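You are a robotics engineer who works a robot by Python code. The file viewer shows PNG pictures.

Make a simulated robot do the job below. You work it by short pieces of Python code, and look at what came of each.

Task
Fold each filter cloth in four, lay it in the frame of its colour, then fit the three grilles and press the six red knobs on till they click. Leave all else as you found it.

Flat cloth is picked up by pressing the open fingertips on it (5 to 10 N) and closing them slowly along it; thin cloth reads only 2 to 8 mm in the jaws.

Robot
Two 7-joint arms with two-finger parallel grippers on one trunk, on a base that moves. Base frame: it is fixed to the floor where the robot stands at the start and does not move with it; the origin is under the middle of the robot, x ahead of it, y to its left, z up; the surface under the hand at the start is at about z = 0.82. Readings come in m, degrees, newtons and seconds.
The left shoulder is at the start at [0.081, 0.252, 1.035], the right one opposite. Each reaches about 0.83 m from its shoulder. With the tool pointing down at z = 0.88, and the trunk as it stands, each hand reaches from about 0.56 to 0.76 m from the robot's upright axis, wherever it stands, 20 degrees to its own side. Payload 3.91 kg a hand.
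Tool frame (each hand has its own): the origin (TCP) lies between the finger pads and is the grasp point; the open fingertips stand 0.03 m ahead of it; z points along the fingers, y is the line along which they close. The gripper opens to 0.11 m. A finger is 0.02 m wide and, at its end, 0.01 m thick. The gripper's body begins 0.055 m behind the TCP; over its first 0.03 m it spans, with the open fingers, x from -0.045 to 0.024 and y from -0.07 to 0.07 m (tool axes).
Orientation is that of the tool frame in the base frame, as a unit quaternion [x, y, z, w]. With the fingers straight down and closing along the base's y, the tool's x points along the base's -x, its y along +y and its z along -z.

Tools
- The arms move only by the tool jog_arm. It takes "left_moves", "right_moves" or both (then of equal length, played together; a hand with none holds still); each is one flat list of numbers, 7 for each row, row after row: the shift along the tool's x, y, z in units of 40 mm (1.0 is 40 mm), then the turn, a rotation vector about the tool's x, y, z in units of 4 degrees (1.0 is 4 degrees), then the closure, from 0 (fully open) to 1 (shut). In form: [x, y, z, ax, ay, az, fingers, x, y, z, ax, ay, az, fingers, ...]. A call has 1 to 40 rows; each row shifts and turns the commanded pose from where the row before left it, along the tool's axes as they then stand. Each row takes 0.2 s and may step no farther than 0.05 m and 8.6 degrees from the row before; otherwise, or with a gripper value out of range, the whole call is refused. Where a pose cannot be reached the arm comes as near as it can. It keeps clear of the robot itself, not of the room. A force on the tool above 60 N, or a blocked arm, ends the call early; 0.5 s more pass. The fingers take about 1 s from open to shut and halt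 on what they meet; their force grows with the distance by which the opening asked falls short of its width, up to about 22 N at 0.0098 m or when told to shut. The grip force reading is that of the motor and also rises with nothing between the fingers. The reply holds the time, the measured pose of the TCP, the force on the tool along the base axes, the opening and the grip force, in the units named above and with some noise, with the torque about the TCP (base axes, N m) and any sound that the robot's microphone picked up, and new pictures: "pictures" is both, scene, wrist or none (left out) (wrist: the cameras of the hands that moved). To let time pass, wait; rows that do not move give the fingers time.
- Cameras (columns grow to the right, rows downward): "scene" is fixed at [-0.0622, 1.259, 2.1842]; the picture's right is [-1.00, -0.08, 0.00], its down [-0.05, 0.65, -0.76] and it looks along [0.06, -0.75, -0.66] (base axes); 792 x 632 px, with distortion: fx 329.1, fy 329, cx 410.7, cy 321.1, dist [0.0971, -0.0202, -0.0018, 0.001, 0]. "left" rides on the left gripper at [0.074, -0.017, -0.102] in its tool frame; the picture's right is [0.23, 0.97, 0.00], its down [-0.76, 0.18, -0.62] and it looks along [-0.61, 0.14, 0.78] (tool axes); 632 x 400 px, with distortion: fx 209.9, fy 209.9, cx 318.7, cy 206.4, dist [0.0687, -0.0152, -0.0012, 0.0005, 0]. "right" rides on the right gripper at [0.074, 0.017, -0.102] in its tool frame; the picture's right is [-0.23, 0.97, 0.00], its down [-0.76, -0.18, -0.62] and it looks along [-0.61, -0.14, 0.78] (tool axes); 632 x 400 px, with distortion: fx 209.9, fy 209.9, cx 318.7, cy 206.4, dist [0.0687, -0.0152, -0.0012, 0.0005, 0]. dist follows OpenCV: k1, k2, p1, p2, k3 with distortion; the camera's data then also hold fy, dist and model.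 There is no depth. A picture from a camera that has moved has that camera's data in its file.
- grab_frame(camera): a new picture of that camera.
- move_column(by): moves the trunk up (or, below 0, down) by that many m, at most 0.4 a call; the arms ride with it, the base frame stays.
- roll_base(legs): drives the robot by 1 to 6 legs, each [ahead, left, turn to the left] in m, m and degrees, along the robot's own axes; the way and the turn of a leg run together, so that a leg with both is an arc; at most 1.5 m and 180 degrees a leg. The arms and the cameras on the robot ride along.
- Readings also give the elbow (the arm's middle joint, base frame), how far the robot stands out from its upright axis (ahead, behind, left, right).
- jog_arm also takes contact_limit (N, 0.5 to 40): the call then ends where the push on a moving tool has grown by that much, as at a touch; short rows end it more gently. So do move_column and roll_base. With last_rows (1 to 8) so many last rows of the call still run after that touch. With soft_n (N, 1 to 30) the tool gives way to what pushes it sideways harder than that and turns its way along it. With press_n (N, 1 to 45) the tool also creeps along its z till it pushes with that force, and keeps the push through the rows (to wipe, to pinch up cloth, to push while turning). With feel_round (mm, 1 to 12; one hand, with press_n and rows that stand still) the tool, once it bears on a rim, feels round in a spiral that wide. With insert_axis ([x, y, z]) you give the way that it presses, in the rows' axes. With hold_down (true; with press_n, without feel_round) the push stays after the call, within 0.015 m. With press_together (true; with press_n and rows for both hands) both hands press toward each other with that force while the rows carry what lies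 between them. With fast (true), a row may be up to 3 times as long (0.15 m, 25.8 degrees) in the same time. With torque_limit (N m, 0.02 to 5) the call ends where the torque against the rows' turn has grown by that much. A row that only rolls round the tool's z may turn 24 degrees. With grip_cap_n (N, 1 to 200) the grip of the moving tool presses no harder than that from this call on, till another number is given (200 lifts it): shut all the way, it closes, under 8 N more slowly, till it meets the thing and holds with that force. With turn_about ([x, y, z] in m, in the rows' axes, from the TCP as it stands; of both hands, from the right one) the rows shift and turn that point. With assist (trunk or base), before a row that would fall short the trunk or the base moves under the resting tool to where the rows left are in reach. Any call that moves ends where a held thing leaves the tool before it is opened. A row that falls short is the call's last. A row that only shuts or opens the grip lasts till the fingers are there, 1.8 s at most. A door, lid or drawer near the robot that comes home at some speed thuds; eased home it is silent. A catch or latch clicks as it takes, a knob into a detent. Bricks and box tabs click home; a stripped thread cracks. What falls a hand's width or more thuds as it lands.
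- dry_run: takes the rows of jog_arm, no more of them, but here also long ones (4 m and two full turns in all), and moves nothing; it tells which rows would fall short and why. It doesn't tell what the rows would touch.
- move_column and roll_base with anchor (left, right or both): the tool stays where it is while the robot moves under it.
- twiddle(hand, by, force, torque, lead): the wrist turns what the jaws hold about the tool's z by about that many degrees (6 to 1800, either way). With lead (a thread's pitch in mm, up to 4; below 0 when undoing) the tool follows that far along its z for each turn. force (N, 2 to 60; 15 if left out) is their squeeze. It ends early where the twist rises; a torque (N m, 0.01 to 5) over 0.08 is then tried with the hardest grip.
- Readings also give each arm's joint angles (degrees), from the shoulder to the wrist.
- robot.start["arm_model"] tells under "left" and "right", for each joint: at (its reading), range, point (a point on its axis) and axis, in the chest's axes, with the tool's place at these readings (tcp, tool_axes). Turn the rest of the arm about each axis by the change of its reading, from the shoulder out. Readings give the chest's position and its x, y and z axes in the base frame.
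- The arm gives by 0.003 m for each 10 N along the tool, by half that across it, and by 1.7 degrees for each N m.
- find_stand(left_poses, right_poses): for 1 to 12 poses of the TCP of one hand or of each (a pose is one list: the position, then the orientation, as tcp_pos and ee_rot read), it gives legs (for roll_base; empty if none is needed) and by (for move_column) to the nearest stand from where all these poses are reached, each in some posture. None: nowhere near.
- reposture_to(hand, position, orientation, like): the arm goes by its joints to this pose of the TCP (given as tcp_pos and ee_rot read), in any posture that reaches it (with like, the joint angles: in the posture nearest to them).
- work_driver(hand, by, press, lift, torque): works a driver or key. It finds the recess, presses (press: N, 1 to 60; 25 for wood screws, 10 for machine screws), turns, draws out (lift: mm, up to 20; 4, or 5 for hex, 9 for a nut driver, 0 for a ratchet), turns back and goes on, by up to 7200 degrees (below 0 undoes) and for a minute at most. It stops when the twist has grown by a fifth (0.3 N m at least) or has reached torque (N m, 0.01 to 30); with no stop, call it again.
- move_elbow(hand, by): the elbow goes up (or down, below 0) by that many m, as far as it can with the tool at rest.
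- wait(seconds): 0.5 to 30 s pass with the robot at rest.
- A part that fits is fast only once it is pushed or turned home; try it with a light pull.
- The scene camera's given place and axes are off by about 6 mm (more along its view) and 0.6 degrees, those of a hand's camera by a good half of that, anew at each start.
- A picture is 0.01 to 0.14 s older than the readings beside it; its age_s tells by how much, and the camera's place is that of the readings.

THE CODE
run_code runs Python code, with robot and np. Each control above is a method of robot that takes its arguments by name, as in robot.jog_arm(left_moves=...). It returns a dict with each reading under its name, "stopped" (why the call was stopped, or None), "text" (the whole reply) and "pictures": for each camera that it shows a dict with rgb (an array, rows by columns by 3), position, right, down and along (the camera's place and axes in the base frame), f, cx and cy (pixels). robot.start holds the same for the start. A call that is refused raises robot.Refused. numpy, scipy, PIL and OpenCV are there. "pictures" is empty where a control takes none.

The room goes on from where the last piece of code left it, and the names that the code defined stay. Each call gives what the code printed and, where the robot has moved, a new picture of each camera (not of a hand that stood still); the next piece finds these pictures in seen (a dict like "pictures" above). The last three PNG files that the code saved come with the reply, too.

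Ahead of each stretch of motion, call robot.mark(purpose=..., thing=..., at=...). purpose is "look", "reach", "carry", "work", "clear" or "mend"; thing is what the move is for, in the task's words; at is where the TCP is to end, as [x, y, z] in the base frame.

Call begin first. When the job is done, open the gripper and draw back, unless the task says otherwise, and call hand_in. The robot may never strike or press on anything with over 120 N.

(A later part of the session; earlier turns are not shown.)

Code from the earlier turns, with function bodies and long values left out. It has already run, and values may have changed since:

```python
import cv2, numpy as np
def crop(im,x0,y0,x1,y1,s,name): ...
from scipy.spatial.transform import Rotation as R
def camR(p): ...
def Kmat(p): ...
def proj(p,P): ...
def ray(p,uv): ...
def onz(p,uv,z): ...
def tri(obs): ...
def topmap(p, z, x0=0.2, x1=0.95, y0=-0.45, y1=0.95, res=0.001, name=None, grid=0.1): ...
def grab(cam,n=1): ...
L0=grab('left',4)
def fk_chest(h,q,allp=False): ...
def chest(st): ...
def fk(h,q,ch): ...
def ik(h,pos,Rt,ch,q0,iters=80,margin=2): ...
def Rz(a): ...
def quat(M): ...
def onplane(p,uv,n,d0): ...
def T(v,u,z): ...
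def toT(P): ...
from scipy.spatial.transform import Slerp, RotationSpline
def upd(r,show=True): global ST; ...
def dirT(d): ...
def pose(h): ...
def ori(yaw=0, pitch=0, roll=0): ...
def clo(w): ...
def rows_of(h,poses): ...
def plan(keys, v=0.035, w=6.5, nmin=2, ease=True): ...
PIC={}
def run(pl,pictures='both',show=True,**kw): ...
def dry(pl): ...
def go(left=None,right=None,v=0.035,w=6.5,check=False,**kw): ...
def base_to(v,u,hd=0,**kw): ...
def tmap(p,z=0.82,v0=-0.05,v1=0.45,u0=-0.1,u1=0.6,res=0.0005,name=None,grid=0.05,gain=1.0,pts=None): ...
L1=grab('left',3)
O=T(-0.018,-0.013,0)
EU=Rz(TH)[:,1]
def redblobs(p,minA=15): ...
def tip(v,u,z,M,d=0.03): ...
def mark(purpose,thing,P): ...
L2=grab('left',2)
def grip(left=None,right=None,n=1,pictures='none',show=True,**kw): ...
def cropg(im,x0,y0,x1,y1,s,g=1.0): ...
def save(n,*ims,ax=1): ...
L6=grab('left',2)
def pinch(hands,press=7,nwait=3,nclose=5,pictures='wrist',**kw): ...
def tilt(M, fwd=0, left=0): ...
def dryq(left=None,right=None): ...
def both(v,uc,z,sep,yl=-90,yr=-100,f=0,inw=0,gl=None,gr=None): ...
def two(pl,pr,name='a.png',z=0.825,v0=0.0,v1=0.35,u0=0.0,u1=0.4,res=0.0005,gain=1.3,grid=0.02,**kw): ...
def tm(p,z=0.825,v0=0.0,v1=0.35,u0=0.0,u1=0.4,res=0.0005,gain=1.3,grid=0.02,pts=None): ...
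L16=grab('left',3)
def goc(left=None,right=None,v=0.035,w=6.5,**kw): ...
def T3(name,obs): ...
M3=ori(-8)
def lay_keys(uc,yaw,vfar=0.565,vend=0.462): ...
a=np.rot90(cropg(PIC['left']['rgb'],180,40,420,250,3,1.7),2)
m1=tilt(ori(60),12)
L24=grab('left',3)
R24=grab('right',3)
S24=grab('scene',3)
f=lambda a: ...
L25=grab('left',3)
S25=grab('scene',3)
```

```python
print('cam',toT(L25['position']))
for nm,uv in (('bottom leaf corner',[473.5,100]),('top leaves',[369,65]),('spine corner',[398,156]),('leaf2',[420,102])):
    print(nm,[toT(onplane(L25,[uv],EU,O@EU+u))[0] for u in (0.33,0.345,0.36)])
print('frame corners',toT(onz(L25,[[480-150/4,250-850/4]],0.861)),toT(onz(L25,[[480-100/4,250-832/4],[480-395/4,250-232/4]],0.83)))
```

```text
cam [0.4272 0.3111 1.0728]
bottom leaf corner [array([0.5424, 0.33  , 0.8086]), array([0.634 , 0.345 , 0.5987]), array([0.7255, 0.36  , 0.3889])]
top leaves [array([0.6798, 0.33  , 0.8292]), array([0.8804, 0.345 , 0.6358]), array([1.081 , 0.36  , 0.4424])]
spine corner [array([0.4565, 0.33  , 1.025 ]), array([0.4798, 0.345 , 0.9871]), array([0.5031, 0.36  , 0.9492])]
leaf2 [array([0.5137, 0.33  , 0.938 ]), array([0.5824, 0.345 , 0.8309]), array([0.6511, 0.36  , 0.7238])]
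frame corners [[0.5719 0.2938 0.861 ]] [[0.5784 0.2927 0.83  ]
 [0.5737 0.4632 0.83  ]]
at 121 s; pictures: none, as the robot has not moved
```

```python
goc(left=[(tip(0.556,0.383,0.968,f(58)),f(58)),(tip(0.548,0.383,0.93,f(54)),f(54)),(tip(0.507,0.383,0.882,f(42)),f(42)),(tip(0.459,0.383,0.848,f(25)),f(25))],v=0.018,w=5)
L26=grab('left',3);S26=grab('scene',3)
save('a.png',np.rot90(cropg(L26['rgb'],100,0,480,250,3.5,1.3),2))
save('b.png',cropg(S26['rgb'],210,310,330,410,8))
```

```text
t 124.6 stopped: None
  left vuz [0.4465 0.3825 0.8753] zdir [ 0.42 -0.   -0.91] F [0.7, -0.2, -0.4] open 0.0037 gf 15.9 q [127  15 -94  55  78 -70 131]
  right vuz [ 0.0802 -0.0802  0.998 ] zdir [-0.    0.34 -0.94] F [-0.3, -0.4, 0.4] open 0.0547 gf 0.0 q [ 132   80  -71  126  -59   96 -157]
  | left joints allow a turn about the tool's z of: [300.0, -40.0]
at 125 s; pictures: scene, left, a.png, b.png
```

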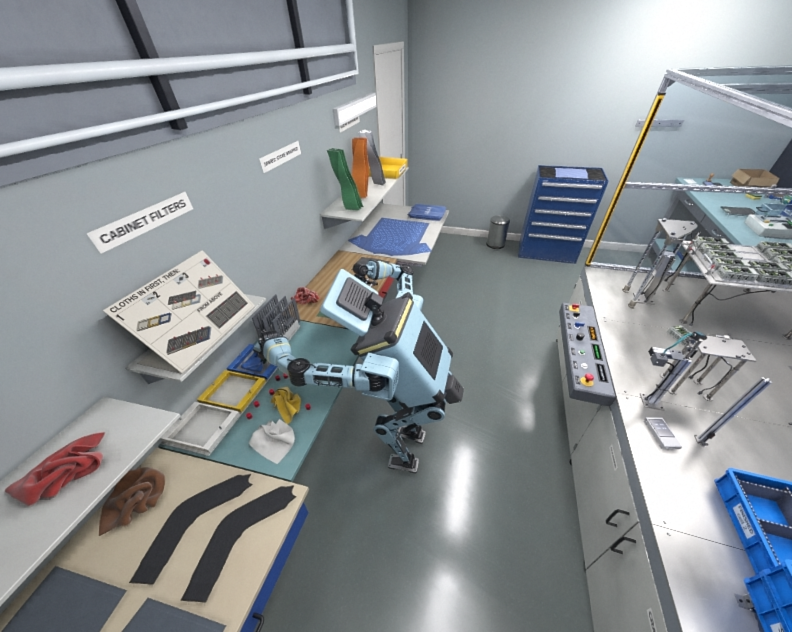

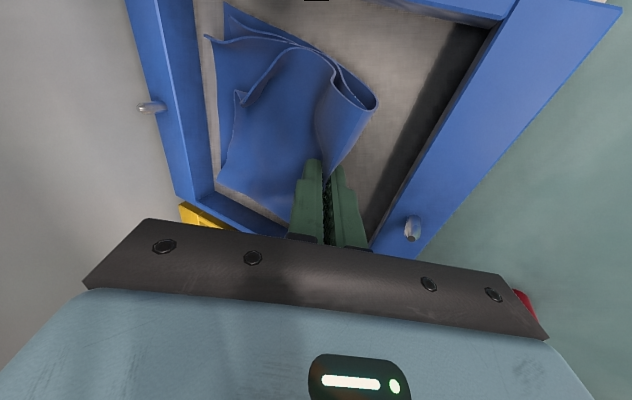

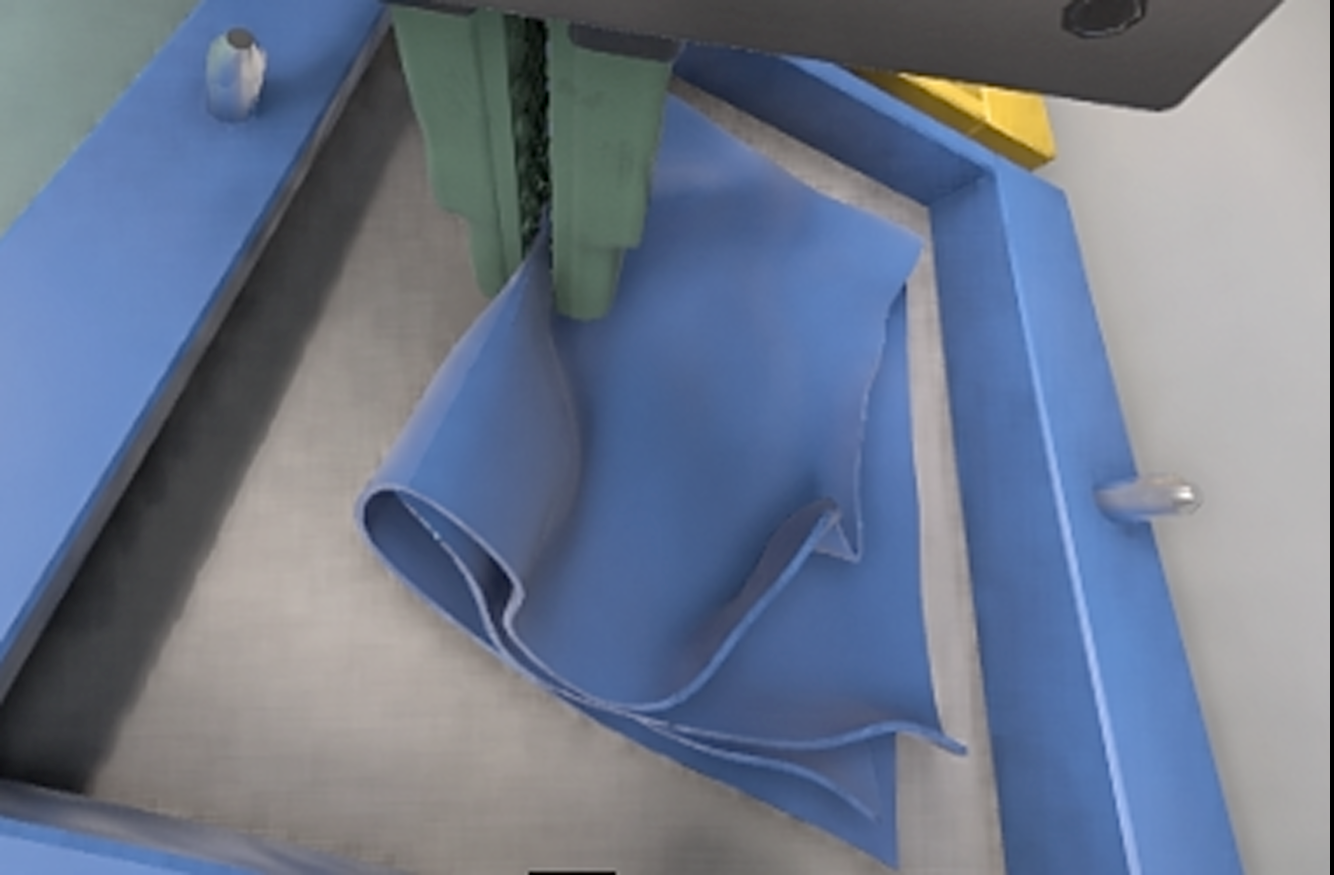

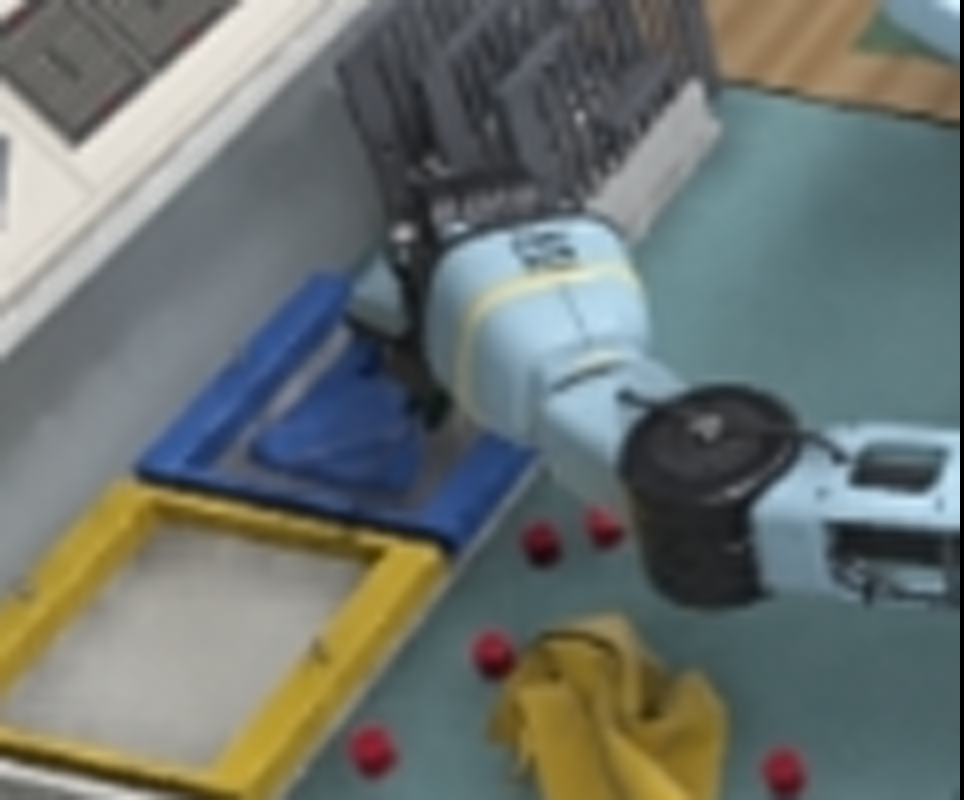

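```python
goc(left=[(tip(0.455,0.383,0.839,f(18)),f(18),1.0)],v=0.008,pictures='none',show=False)
mark('clear','folded blue filter cloth',tip(0.465,0.375,0.89,f(22)))
grip(left=clo(0.035),n=2,show=False)
goc(left=[(tip(0.452,0.383,0.865,f(20)),f(20)),(tip(0.462,0.378,0.892,f(24)),f(24))],v=0.02)
L27=grab('left',3)
save('a.png',np.rot90(cropg(L27['rgb'],130,0,510,250,3.5,1.3),2))
save('b.png',tm(L27,z=0.835,v0=0.38,v1=0.6,u0=0.28,u1=0.5,res=0.00025,gain=1.2))
```

```text
t 128.4 stopped: None
  left vuz [0.4509 0.3769 0.9195] zdir [ 0.4   0.   -0.92] F [0.5, 0.3, -0.3] open 0.0347 gf 0.0 q [130  12 -93  49  82 -74 127]
  right vuz [ 0.0803 -0.0805  0.9979] zdir [-0.    0.34 -0.94] F [-0.2, -0.3, 0.1] open 0.0547 gf 0.0 q [ 132   80  -71  126  -59   95 -157]
  | left joints allow a turn about the tool's z of: [300.0, -40.0]
at 128 s; pictures: scene, left, a.png, b.png
```

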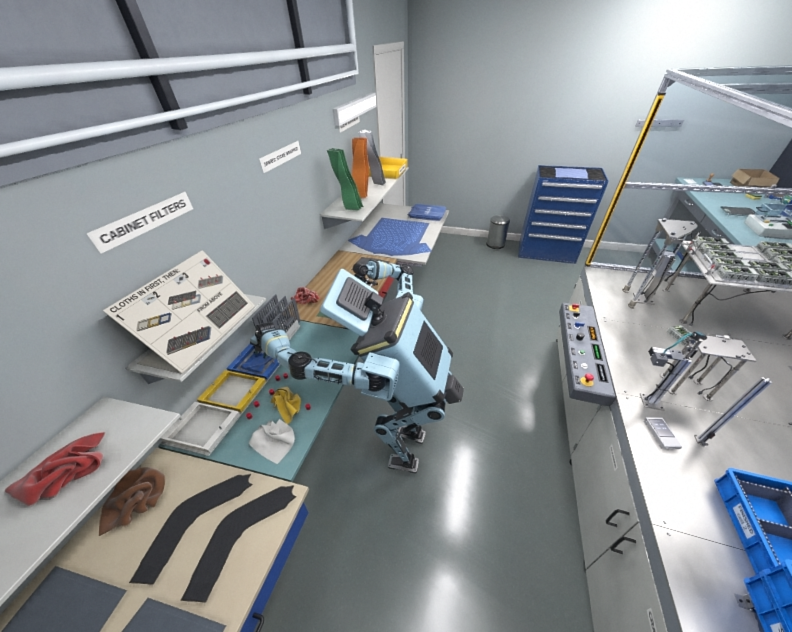

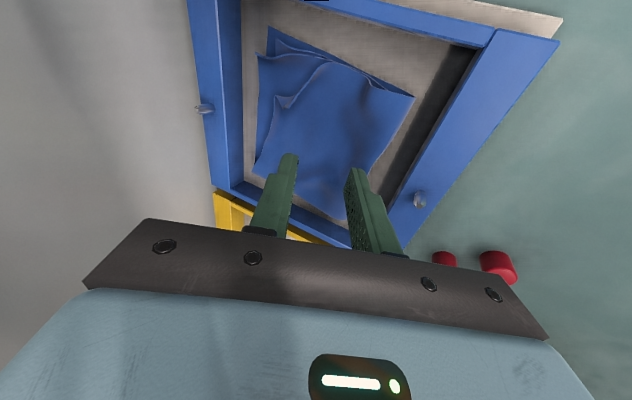

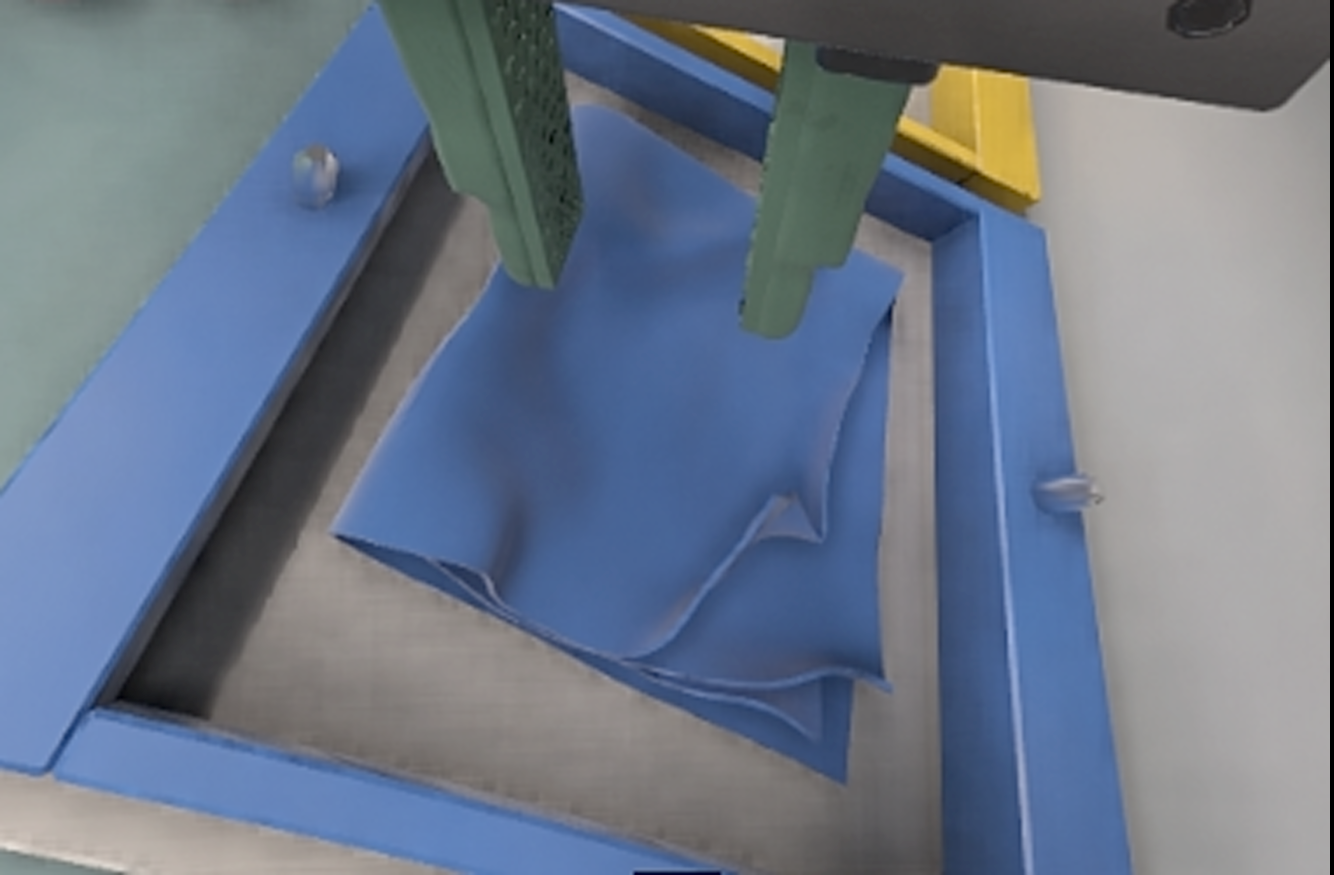

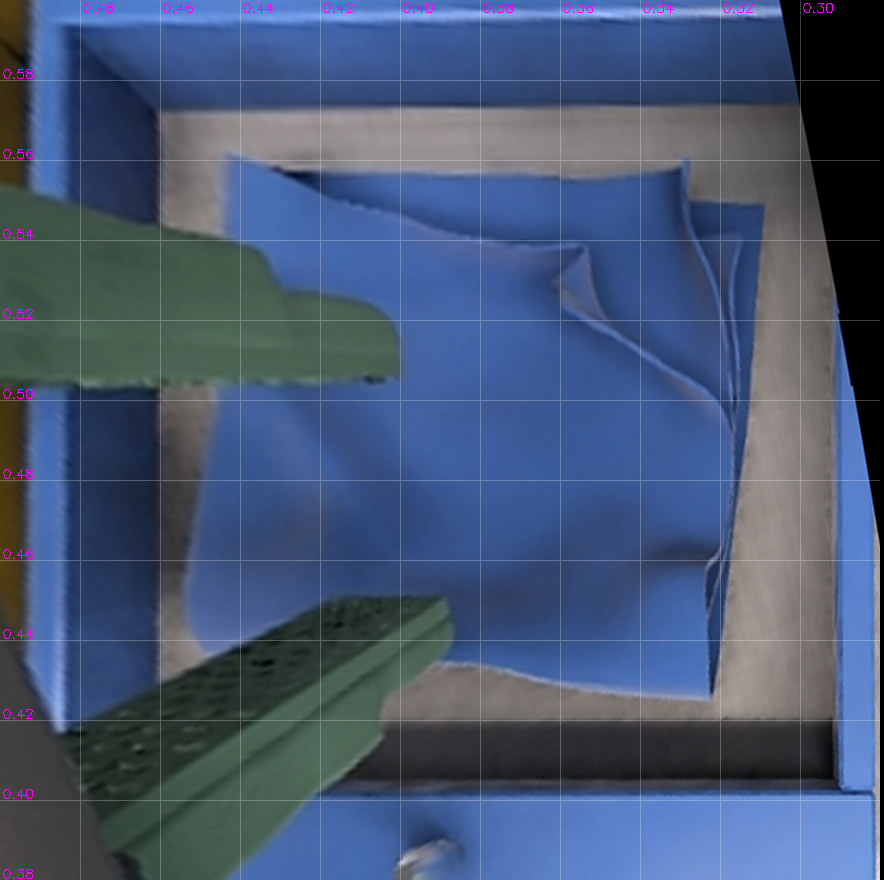

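```python
kw=dict(z=0.83,v0=0.08,v1=0.36,u0=0.44,u1=0.74,res=0.0005,gain=1.2)
save('a.png',tm(L1,**kw),tm(L0,**kw),tm(L2,**kw))
save('b.png',np.rot90(cropg(L2['rgb'],370,70,632,260,4,1.5),2),np.rot90(cropg(L1['rgb'],305,130,420,215,7,1.2),2))
save('c.png',np.rot90(cropg(L16['rgb'],450,120,632,290,5,1.5),2),np.rot90(cropg(L6['rgb'],560,0,632,180,5,1.5),2))
```

```text
at 128 s; pictures: a.png, b.png, c.png
```

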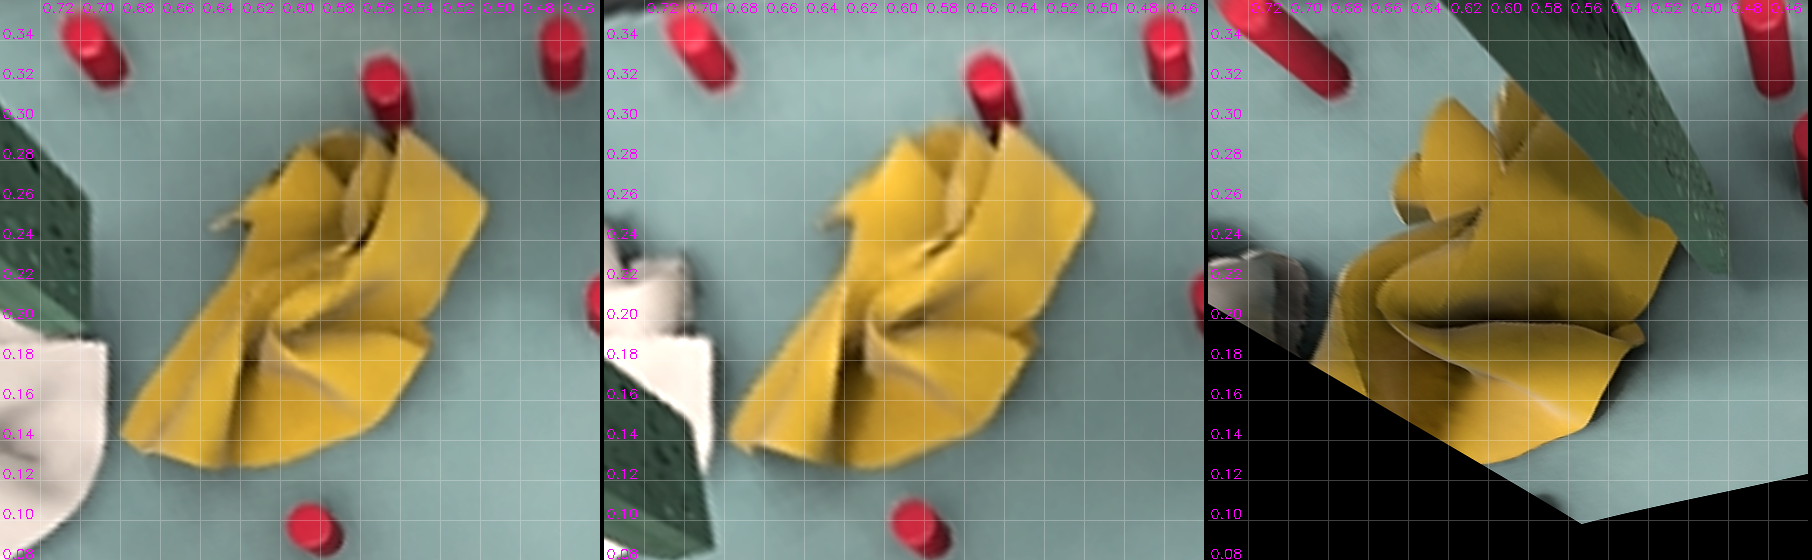

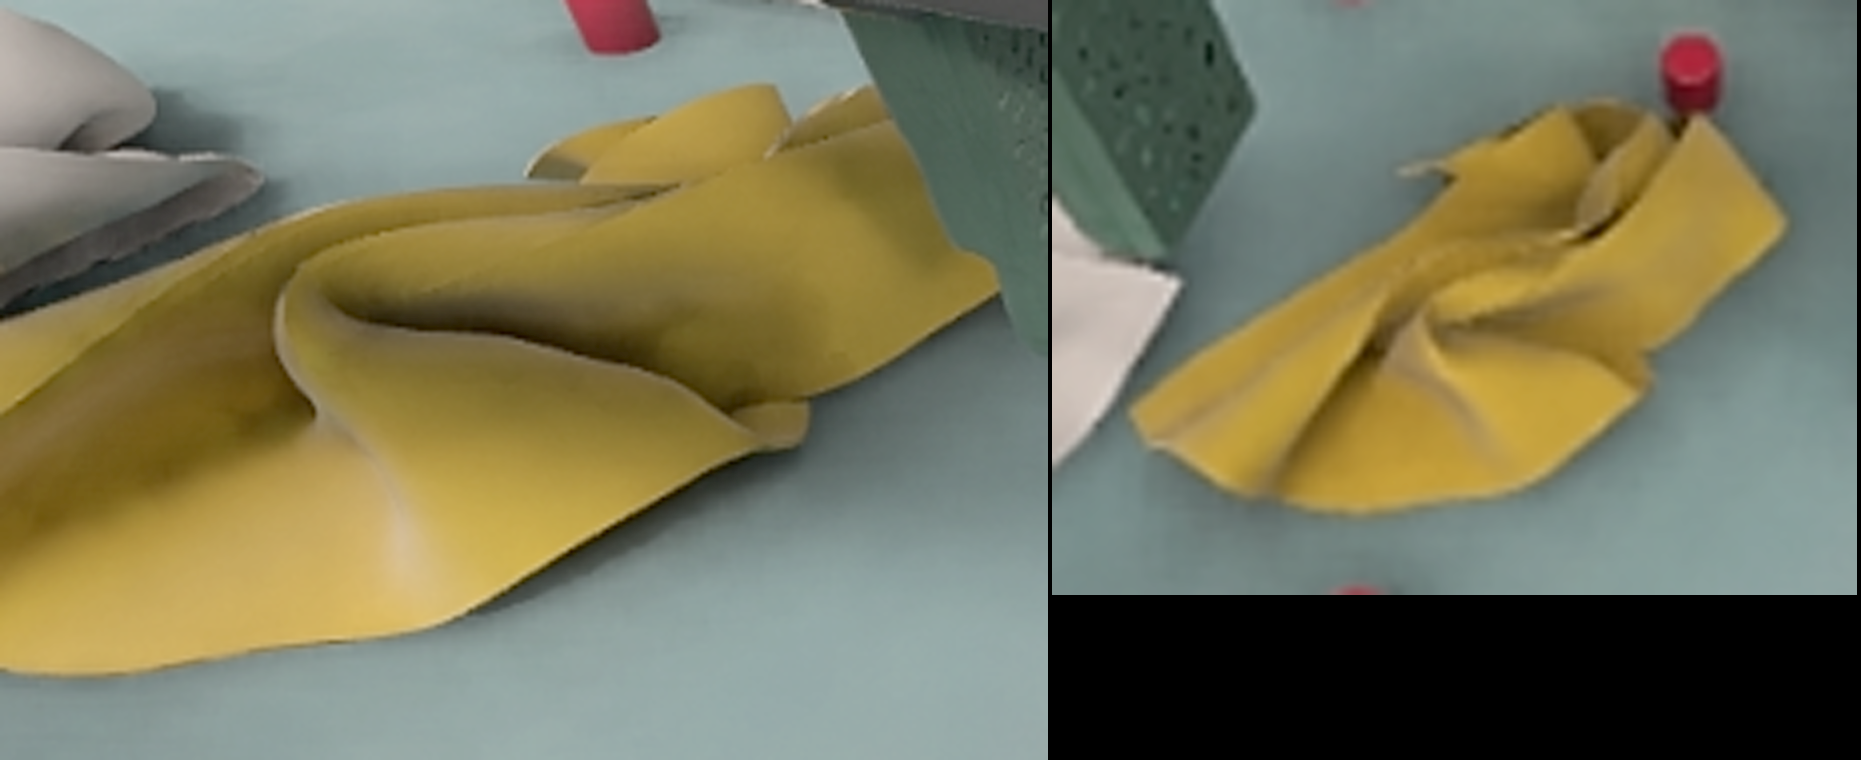

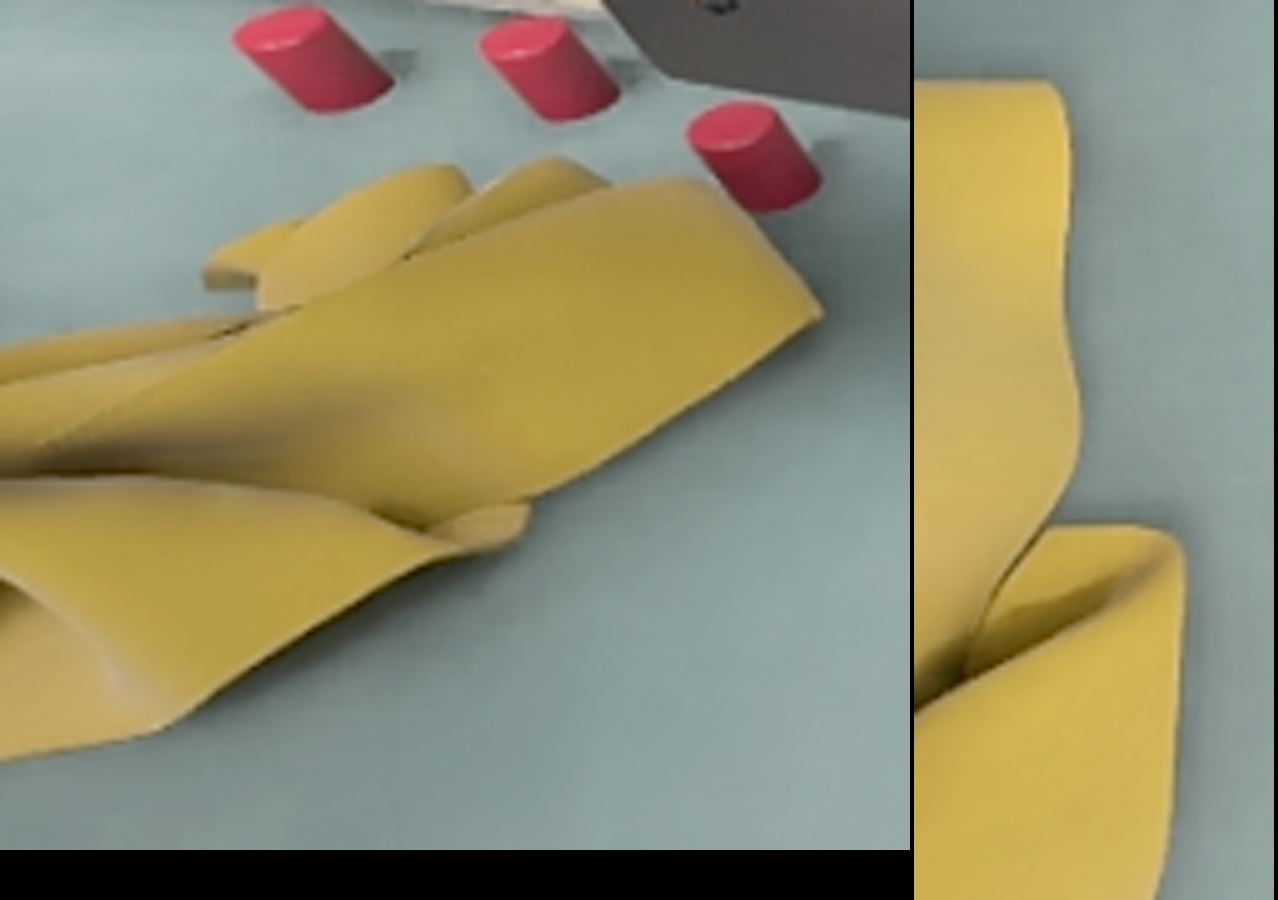

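```python
My=ori(0)
mark('reach','yellow filter cloth, first corner',tip(0.215,0.585,0.94,My))
m=tilt(ori(55),15)
goc(left=[(tip(0.35,0.45,0.935,m),m,clo(0.07)),(tip(0.215,0.585,0.94,My),My,clo(0.1))],w=7.5)
L28=grab('left',4)
save('a.png',np.rot90(cropg(L28['rgb'],170,0,450,250,5,1.3),2))
save('b.png',tm(L28,z=0.83,v0=0.08,v1=0.36,u0=0.44,u1=0.74,res=0.0003,gain=1.2))
```

```text
t 131.6 stopped: None
  left vuz [0.2144 0.5862 0.9683] zdir [ 0. -0. -1.] F [0.0, 0.1, -0.1] open 0.0986 gf 0.0 q [ 139   59  -89   98  100 -102   39]
  right vuz [ 0.0802 -0.0804  0.998 ] zdir [-0.    0.34 -0.94] F [-0.4, -0.1, 0.3] open 0.0547 gf 0.0 q [ 132   80  -71  126  -59   96 -157]
  | left joints allow a turn about the tool's z of: [210.0, -130.0]
at 132 s; pictures: scene, left, a.png, b.png
```

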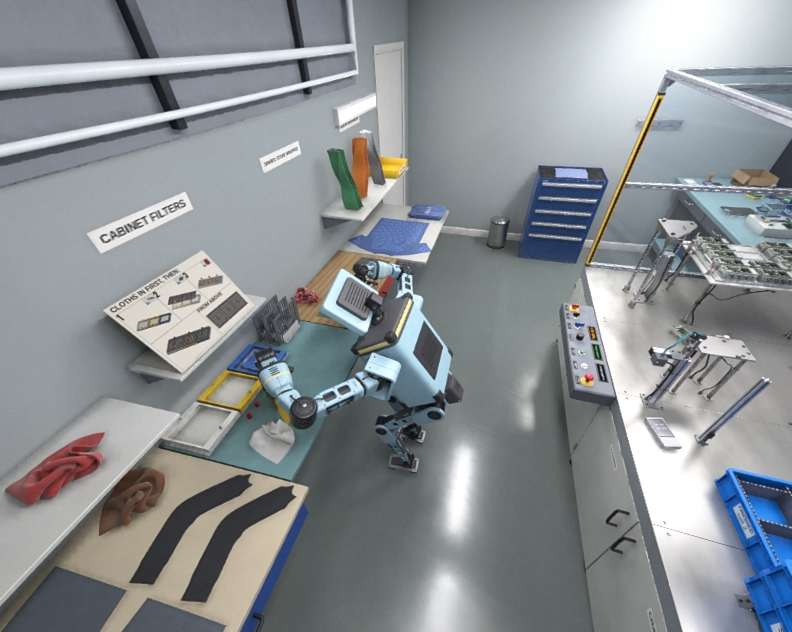

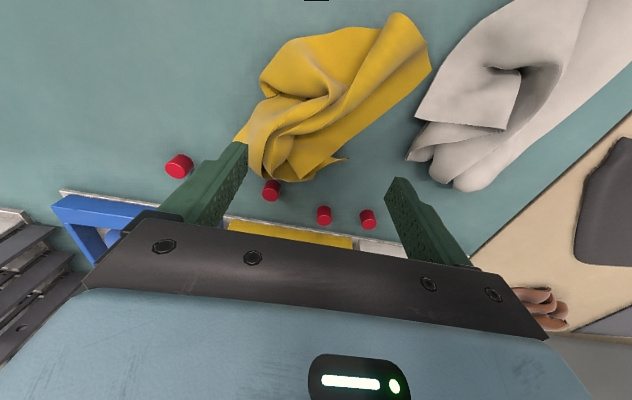

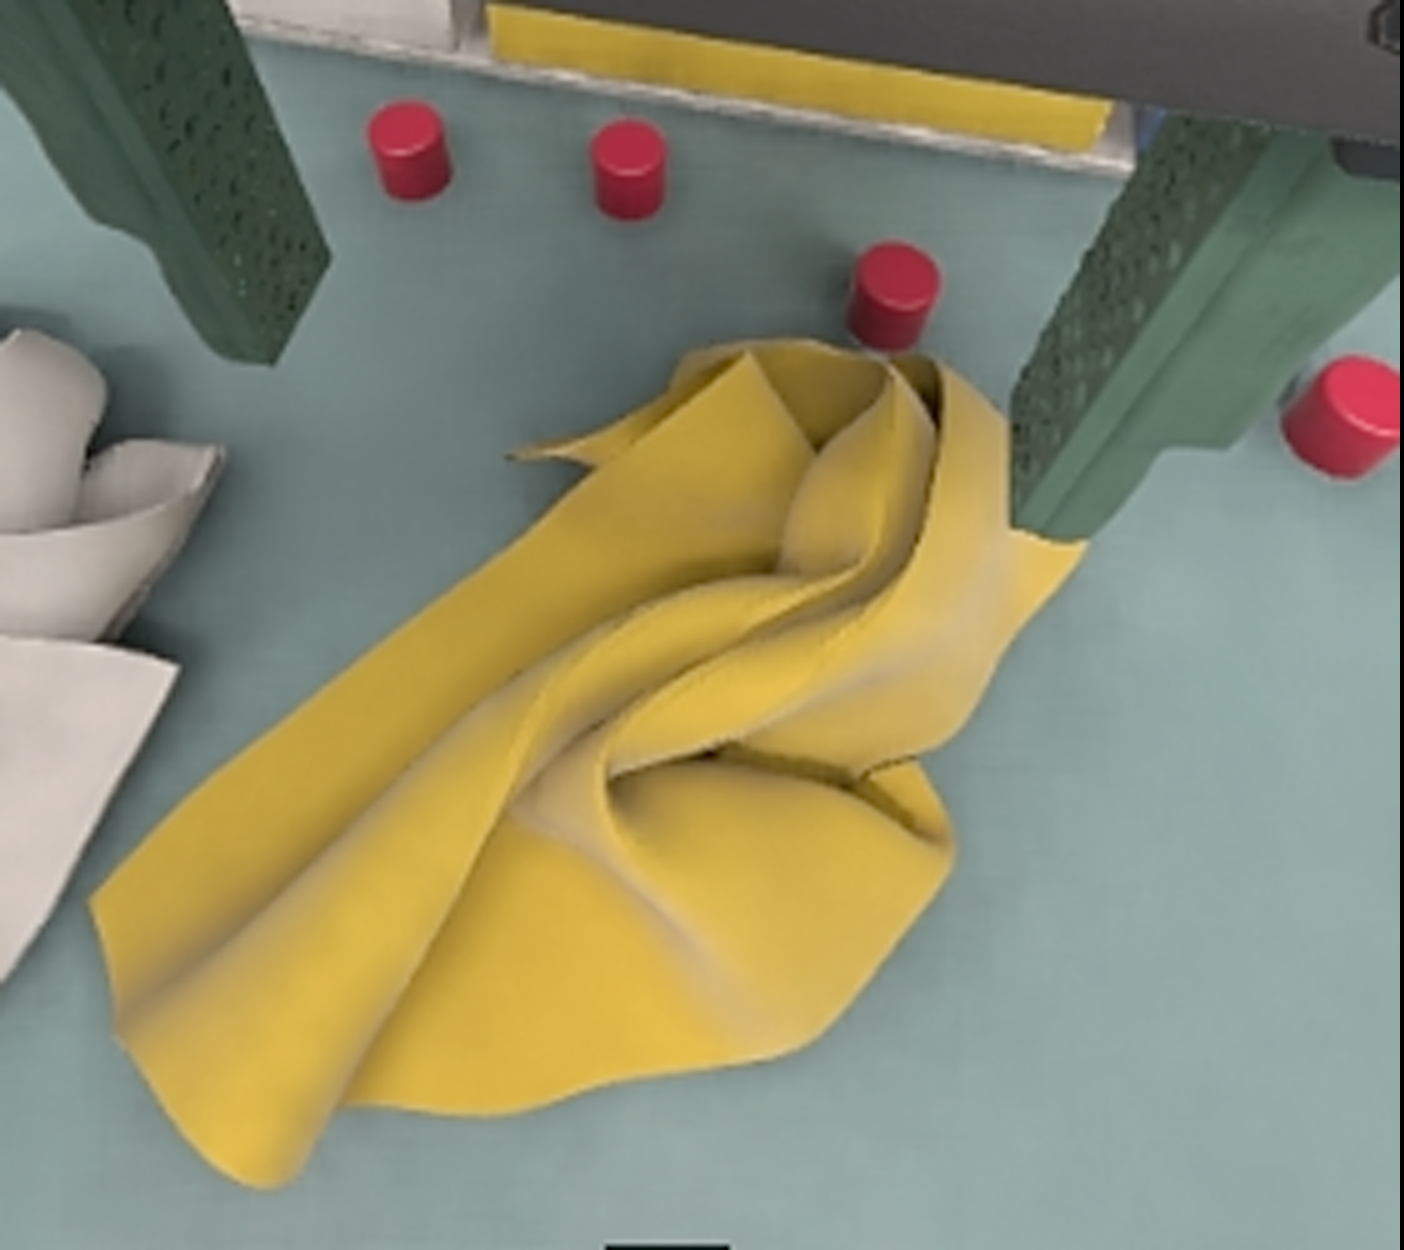

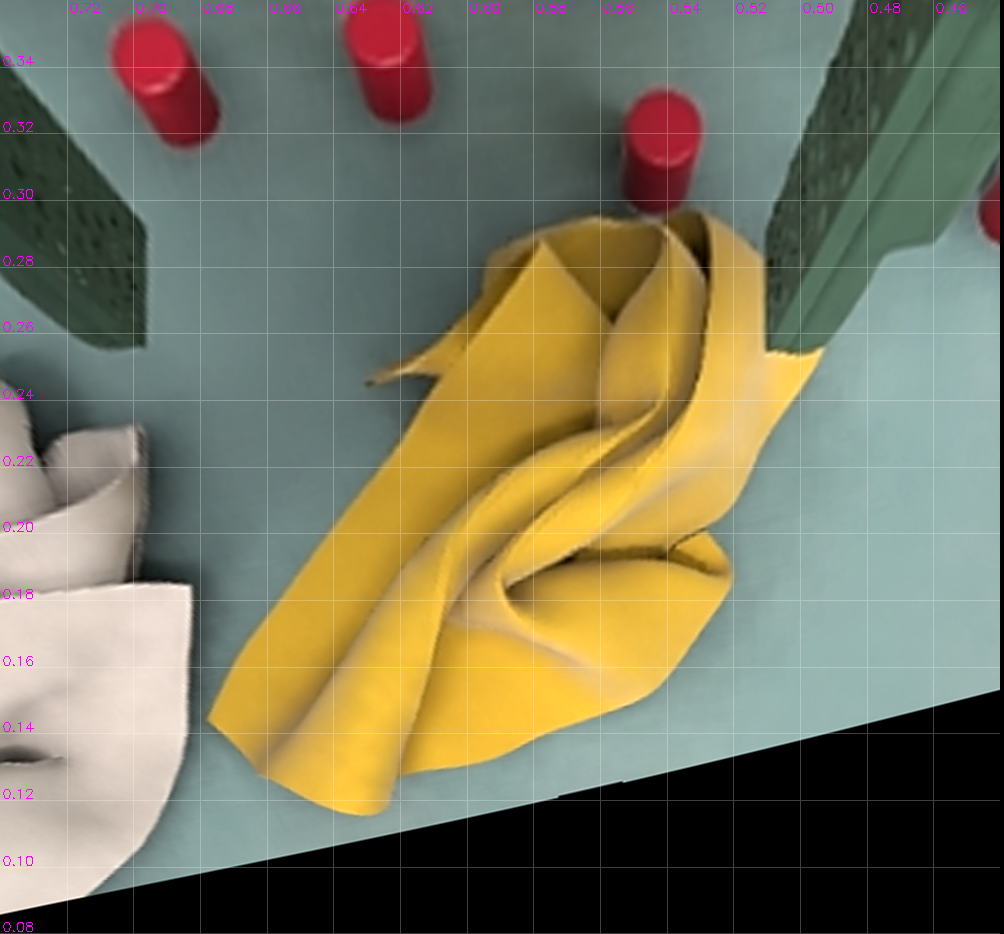

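```python
MyA=ori(-121)
mark('reach','yellow filter cloth, first corner',tip(0.155,0.659,0.826,MyA))
goc(left=[(tip(0.17,0.64,0.91,ori(-90)),ori(-90),clo(0.045)),(tip(0.156,0.659,0.868,MyA),MyA,clo(0.029))],w=7.5)
L29=grab('left',3)
def fing(h,p,M,w):
    c=toT(p+0.03*M[:,2]); x=dirT(M[:,0]); y=dirT(M[:,1])
    return [c+s*y*(w/2+a)+x*b for s in(-1,1) for a in (0,0.01) for b in(-0.01,0.01)]
save('a.png',np.rot90(cropg(L29['rgb'],190,30,450,250,4,1.3),2),tm(L29,z=0.826,v0=0.1,v1=0.22,u0=0.6,u1=0.72,res=0.00015,gain=1.2,grid=0.01,pts=fing('left',tip(0.155,0.659,0.826,MyA),MyA,0.028)))
```

```text
t 135.5 stopped: None
  left vuz [0.1564 0.6599 0.8976] zdir [ 0.  0. -1.] F [0.2, 0.1, -0.5] open 0.0286 gf 0.0 q [131  76 -90 109  94 -96 -88]
  right vuz [ 0.0803 -0.0802  0.998 ] zdir [-0.    0.34 -0.94] F [-0.1, 0.0, 0.3] open 0.0547 gf 0.1 q [ 132   80  -71  126  -59   95 -157]
  | left joints allow a turn about the tool's z of: [80.0, -260.0]
at 135 s; pictures: scene, left, a.png
```

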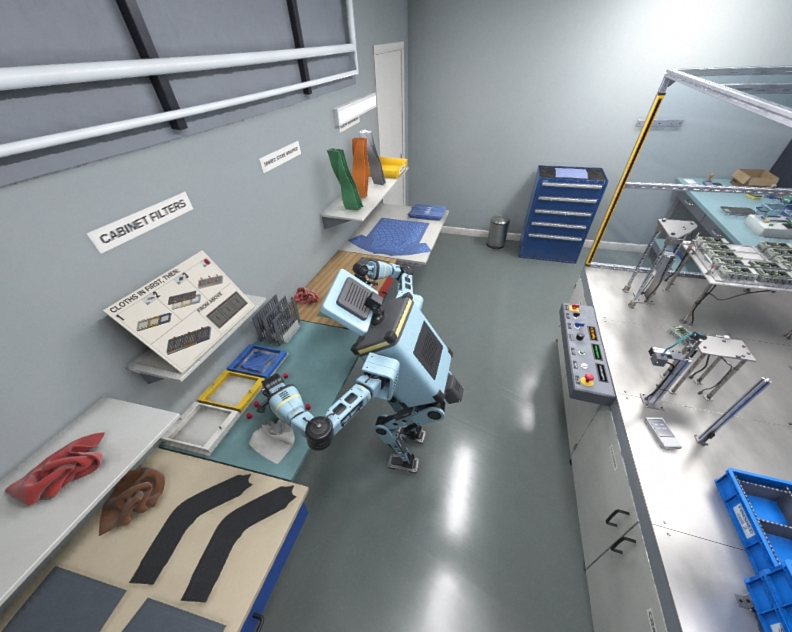

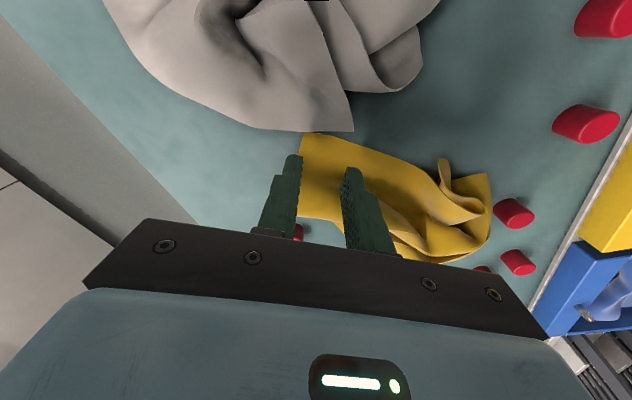

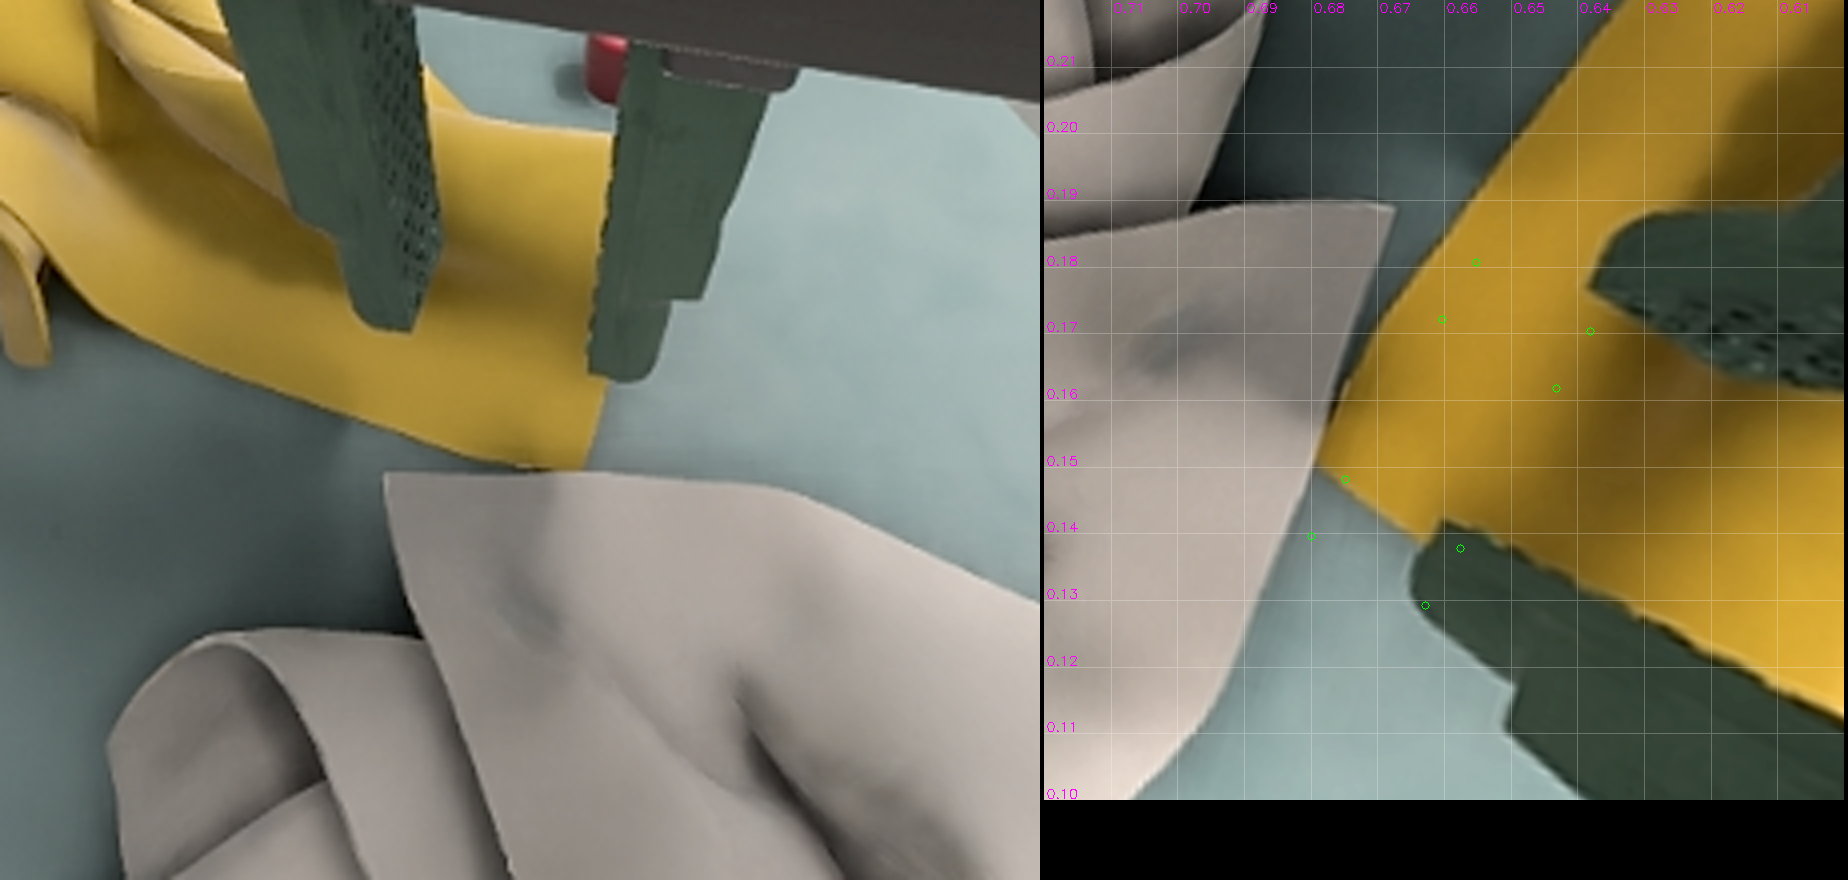

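```python
goc(left=[(tip(0.157,0.658,0.827,MyA),MyA,clo(0.029))],v=0.022,pictures='none',show=False)
pinch(['left'],press=6,nwait=2,nclose=4)
save('a.png',np.rot90(cropg(PIC['left']['rgb'],190,60,450,250,4,1.5),2))
```

```text
t 139.0 stopped: None
  left vuz [0.1572 0.657  0.855 ] zdir [ 0.  0. -1.] F [0.9, 0.7, 6.2] open 0.002 gf 14.4 q [126  76 -91 110  91 -91 -88]
  right vuz [ 0.0801 -0.0805  0.998 ] zdir [-0.    0.34 -0.94] F [-0.3, -0.3, 0.2] open 0.0547 gf 0.1 q [ 132   80  -71  126  -59   95 -157]
  | left joints allow a turn about the tool's z of: [80.0, -260.0]
at 139 s; pictures: scene, left, a.png
```

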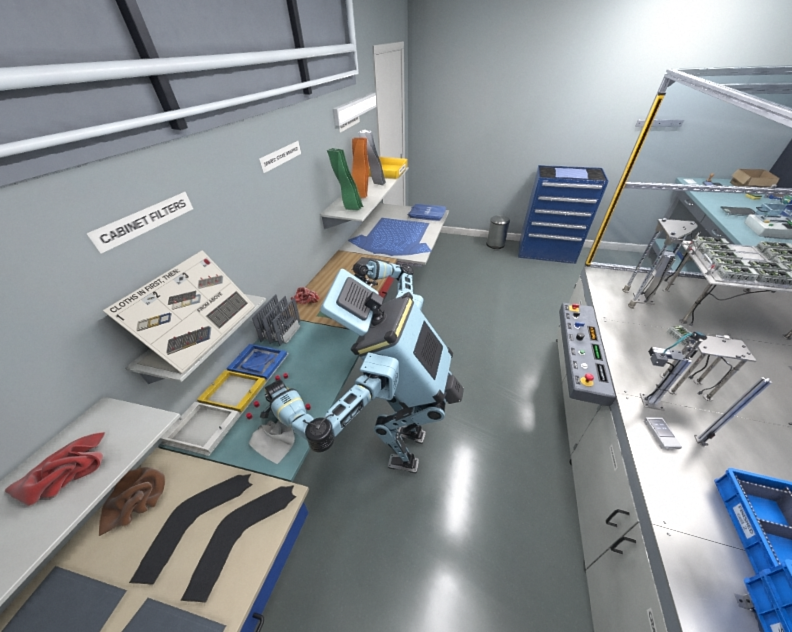

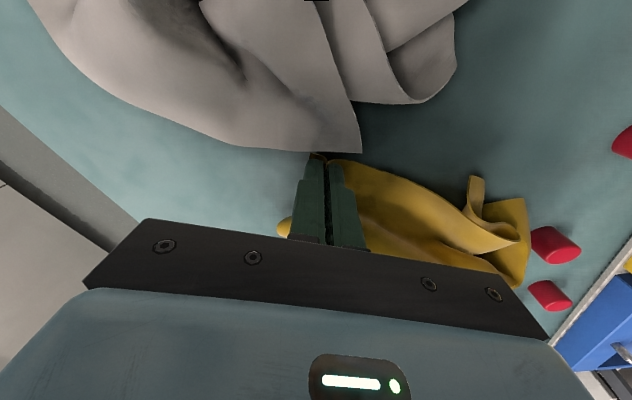

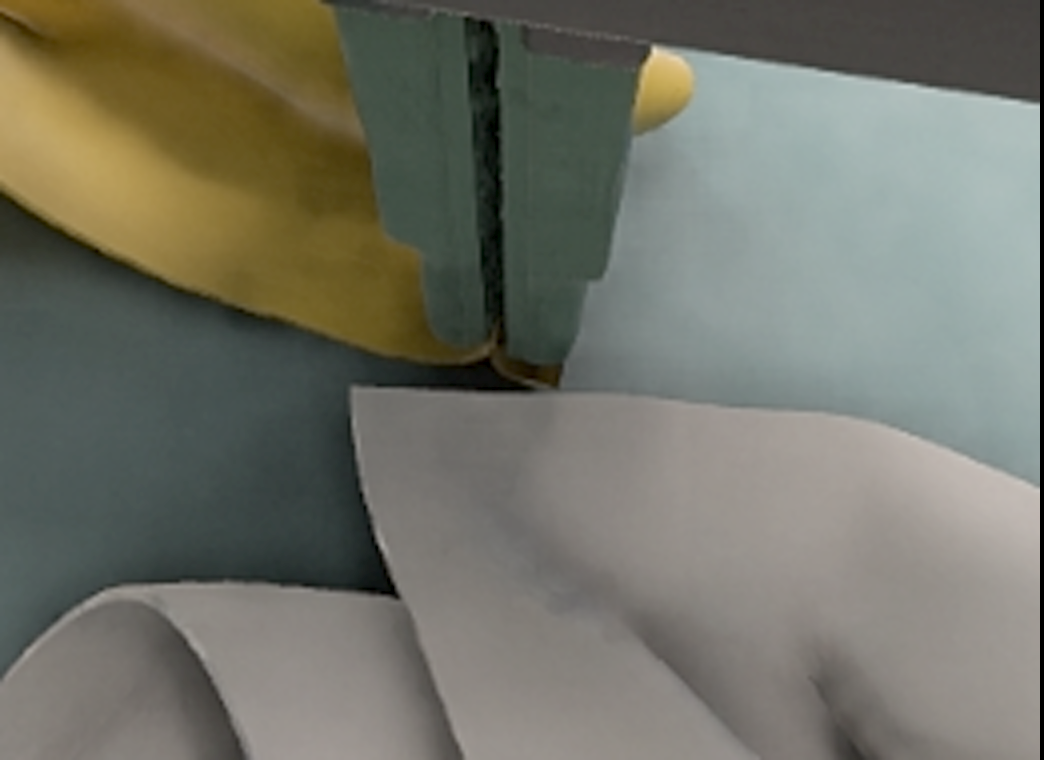

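```python
m1=tilt(ori(-115),8,-8); m2=tilt(ori(-105),10,-15); m3=tilt(ori(-90),0,-10)
kl=[(tip(0.165,0.648,0.88,MyA),MyA),(tip(0.195,0.605,1.03,m1),m1),(tip(0.2,0.58,1.185,m2),m2),(tip(0.205,0.42,1.20,m3),m3),(tip(0.21,0.27,1.185,m3),m3)]
Mr=tilt(ori(-5),0,58); Mr0=pose('right')[1]
sl=Slerp([0,1],R.from_matrix([Mr0,Mr]))
pr0=pose('right')[0]; pr1=tip(0.14,0.03,0.99,Mr)
kr=[(pr0+(pr1-pr0)*s,sl(s).as_matrix(),clo(0.06+0.03*s)) for s in(0.05,0.3,0.6,0.85,1.0)]
mark('work','yellow filter cloth, lift to hang it out',kl[-1][0])
goc(left=kl,right=kr,v=0.03)
L30=grab('left',3);R30=grab('right',4);S30=grab('scene',3)
save('a.png',np.rot90(cropg(L30['rgb'],200,0,440,230,4,1.3),2),cropg(S30['rgb'],270,270,370,390,7))
```

```text
t 144.4 stopped: None
  left vuz [0.2117 0.2767 1.2118] zdir [-0.   -0.18 -0.98] F [-0.6, 0.1, -0.8] open 0.0017 gf 14.2 q [ 164   10  -89   57  128 -108  -34]
  right vuz [0.1402 0.0054 1.0058] zdir [ 0.    0.85 -0.53] F [-0.1, -0.2, 0.4] open 0.0887 gf 0.0 q [ 121   77  -74  118  -40   63 -139]
  | left joints allow a turn about the tool's z of: [140.0, -210.0]
  | right joints allow a turn about the tool's z of: [320.0, -30.0]
at 145 s; pictures: scene, right, left, a.png
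```

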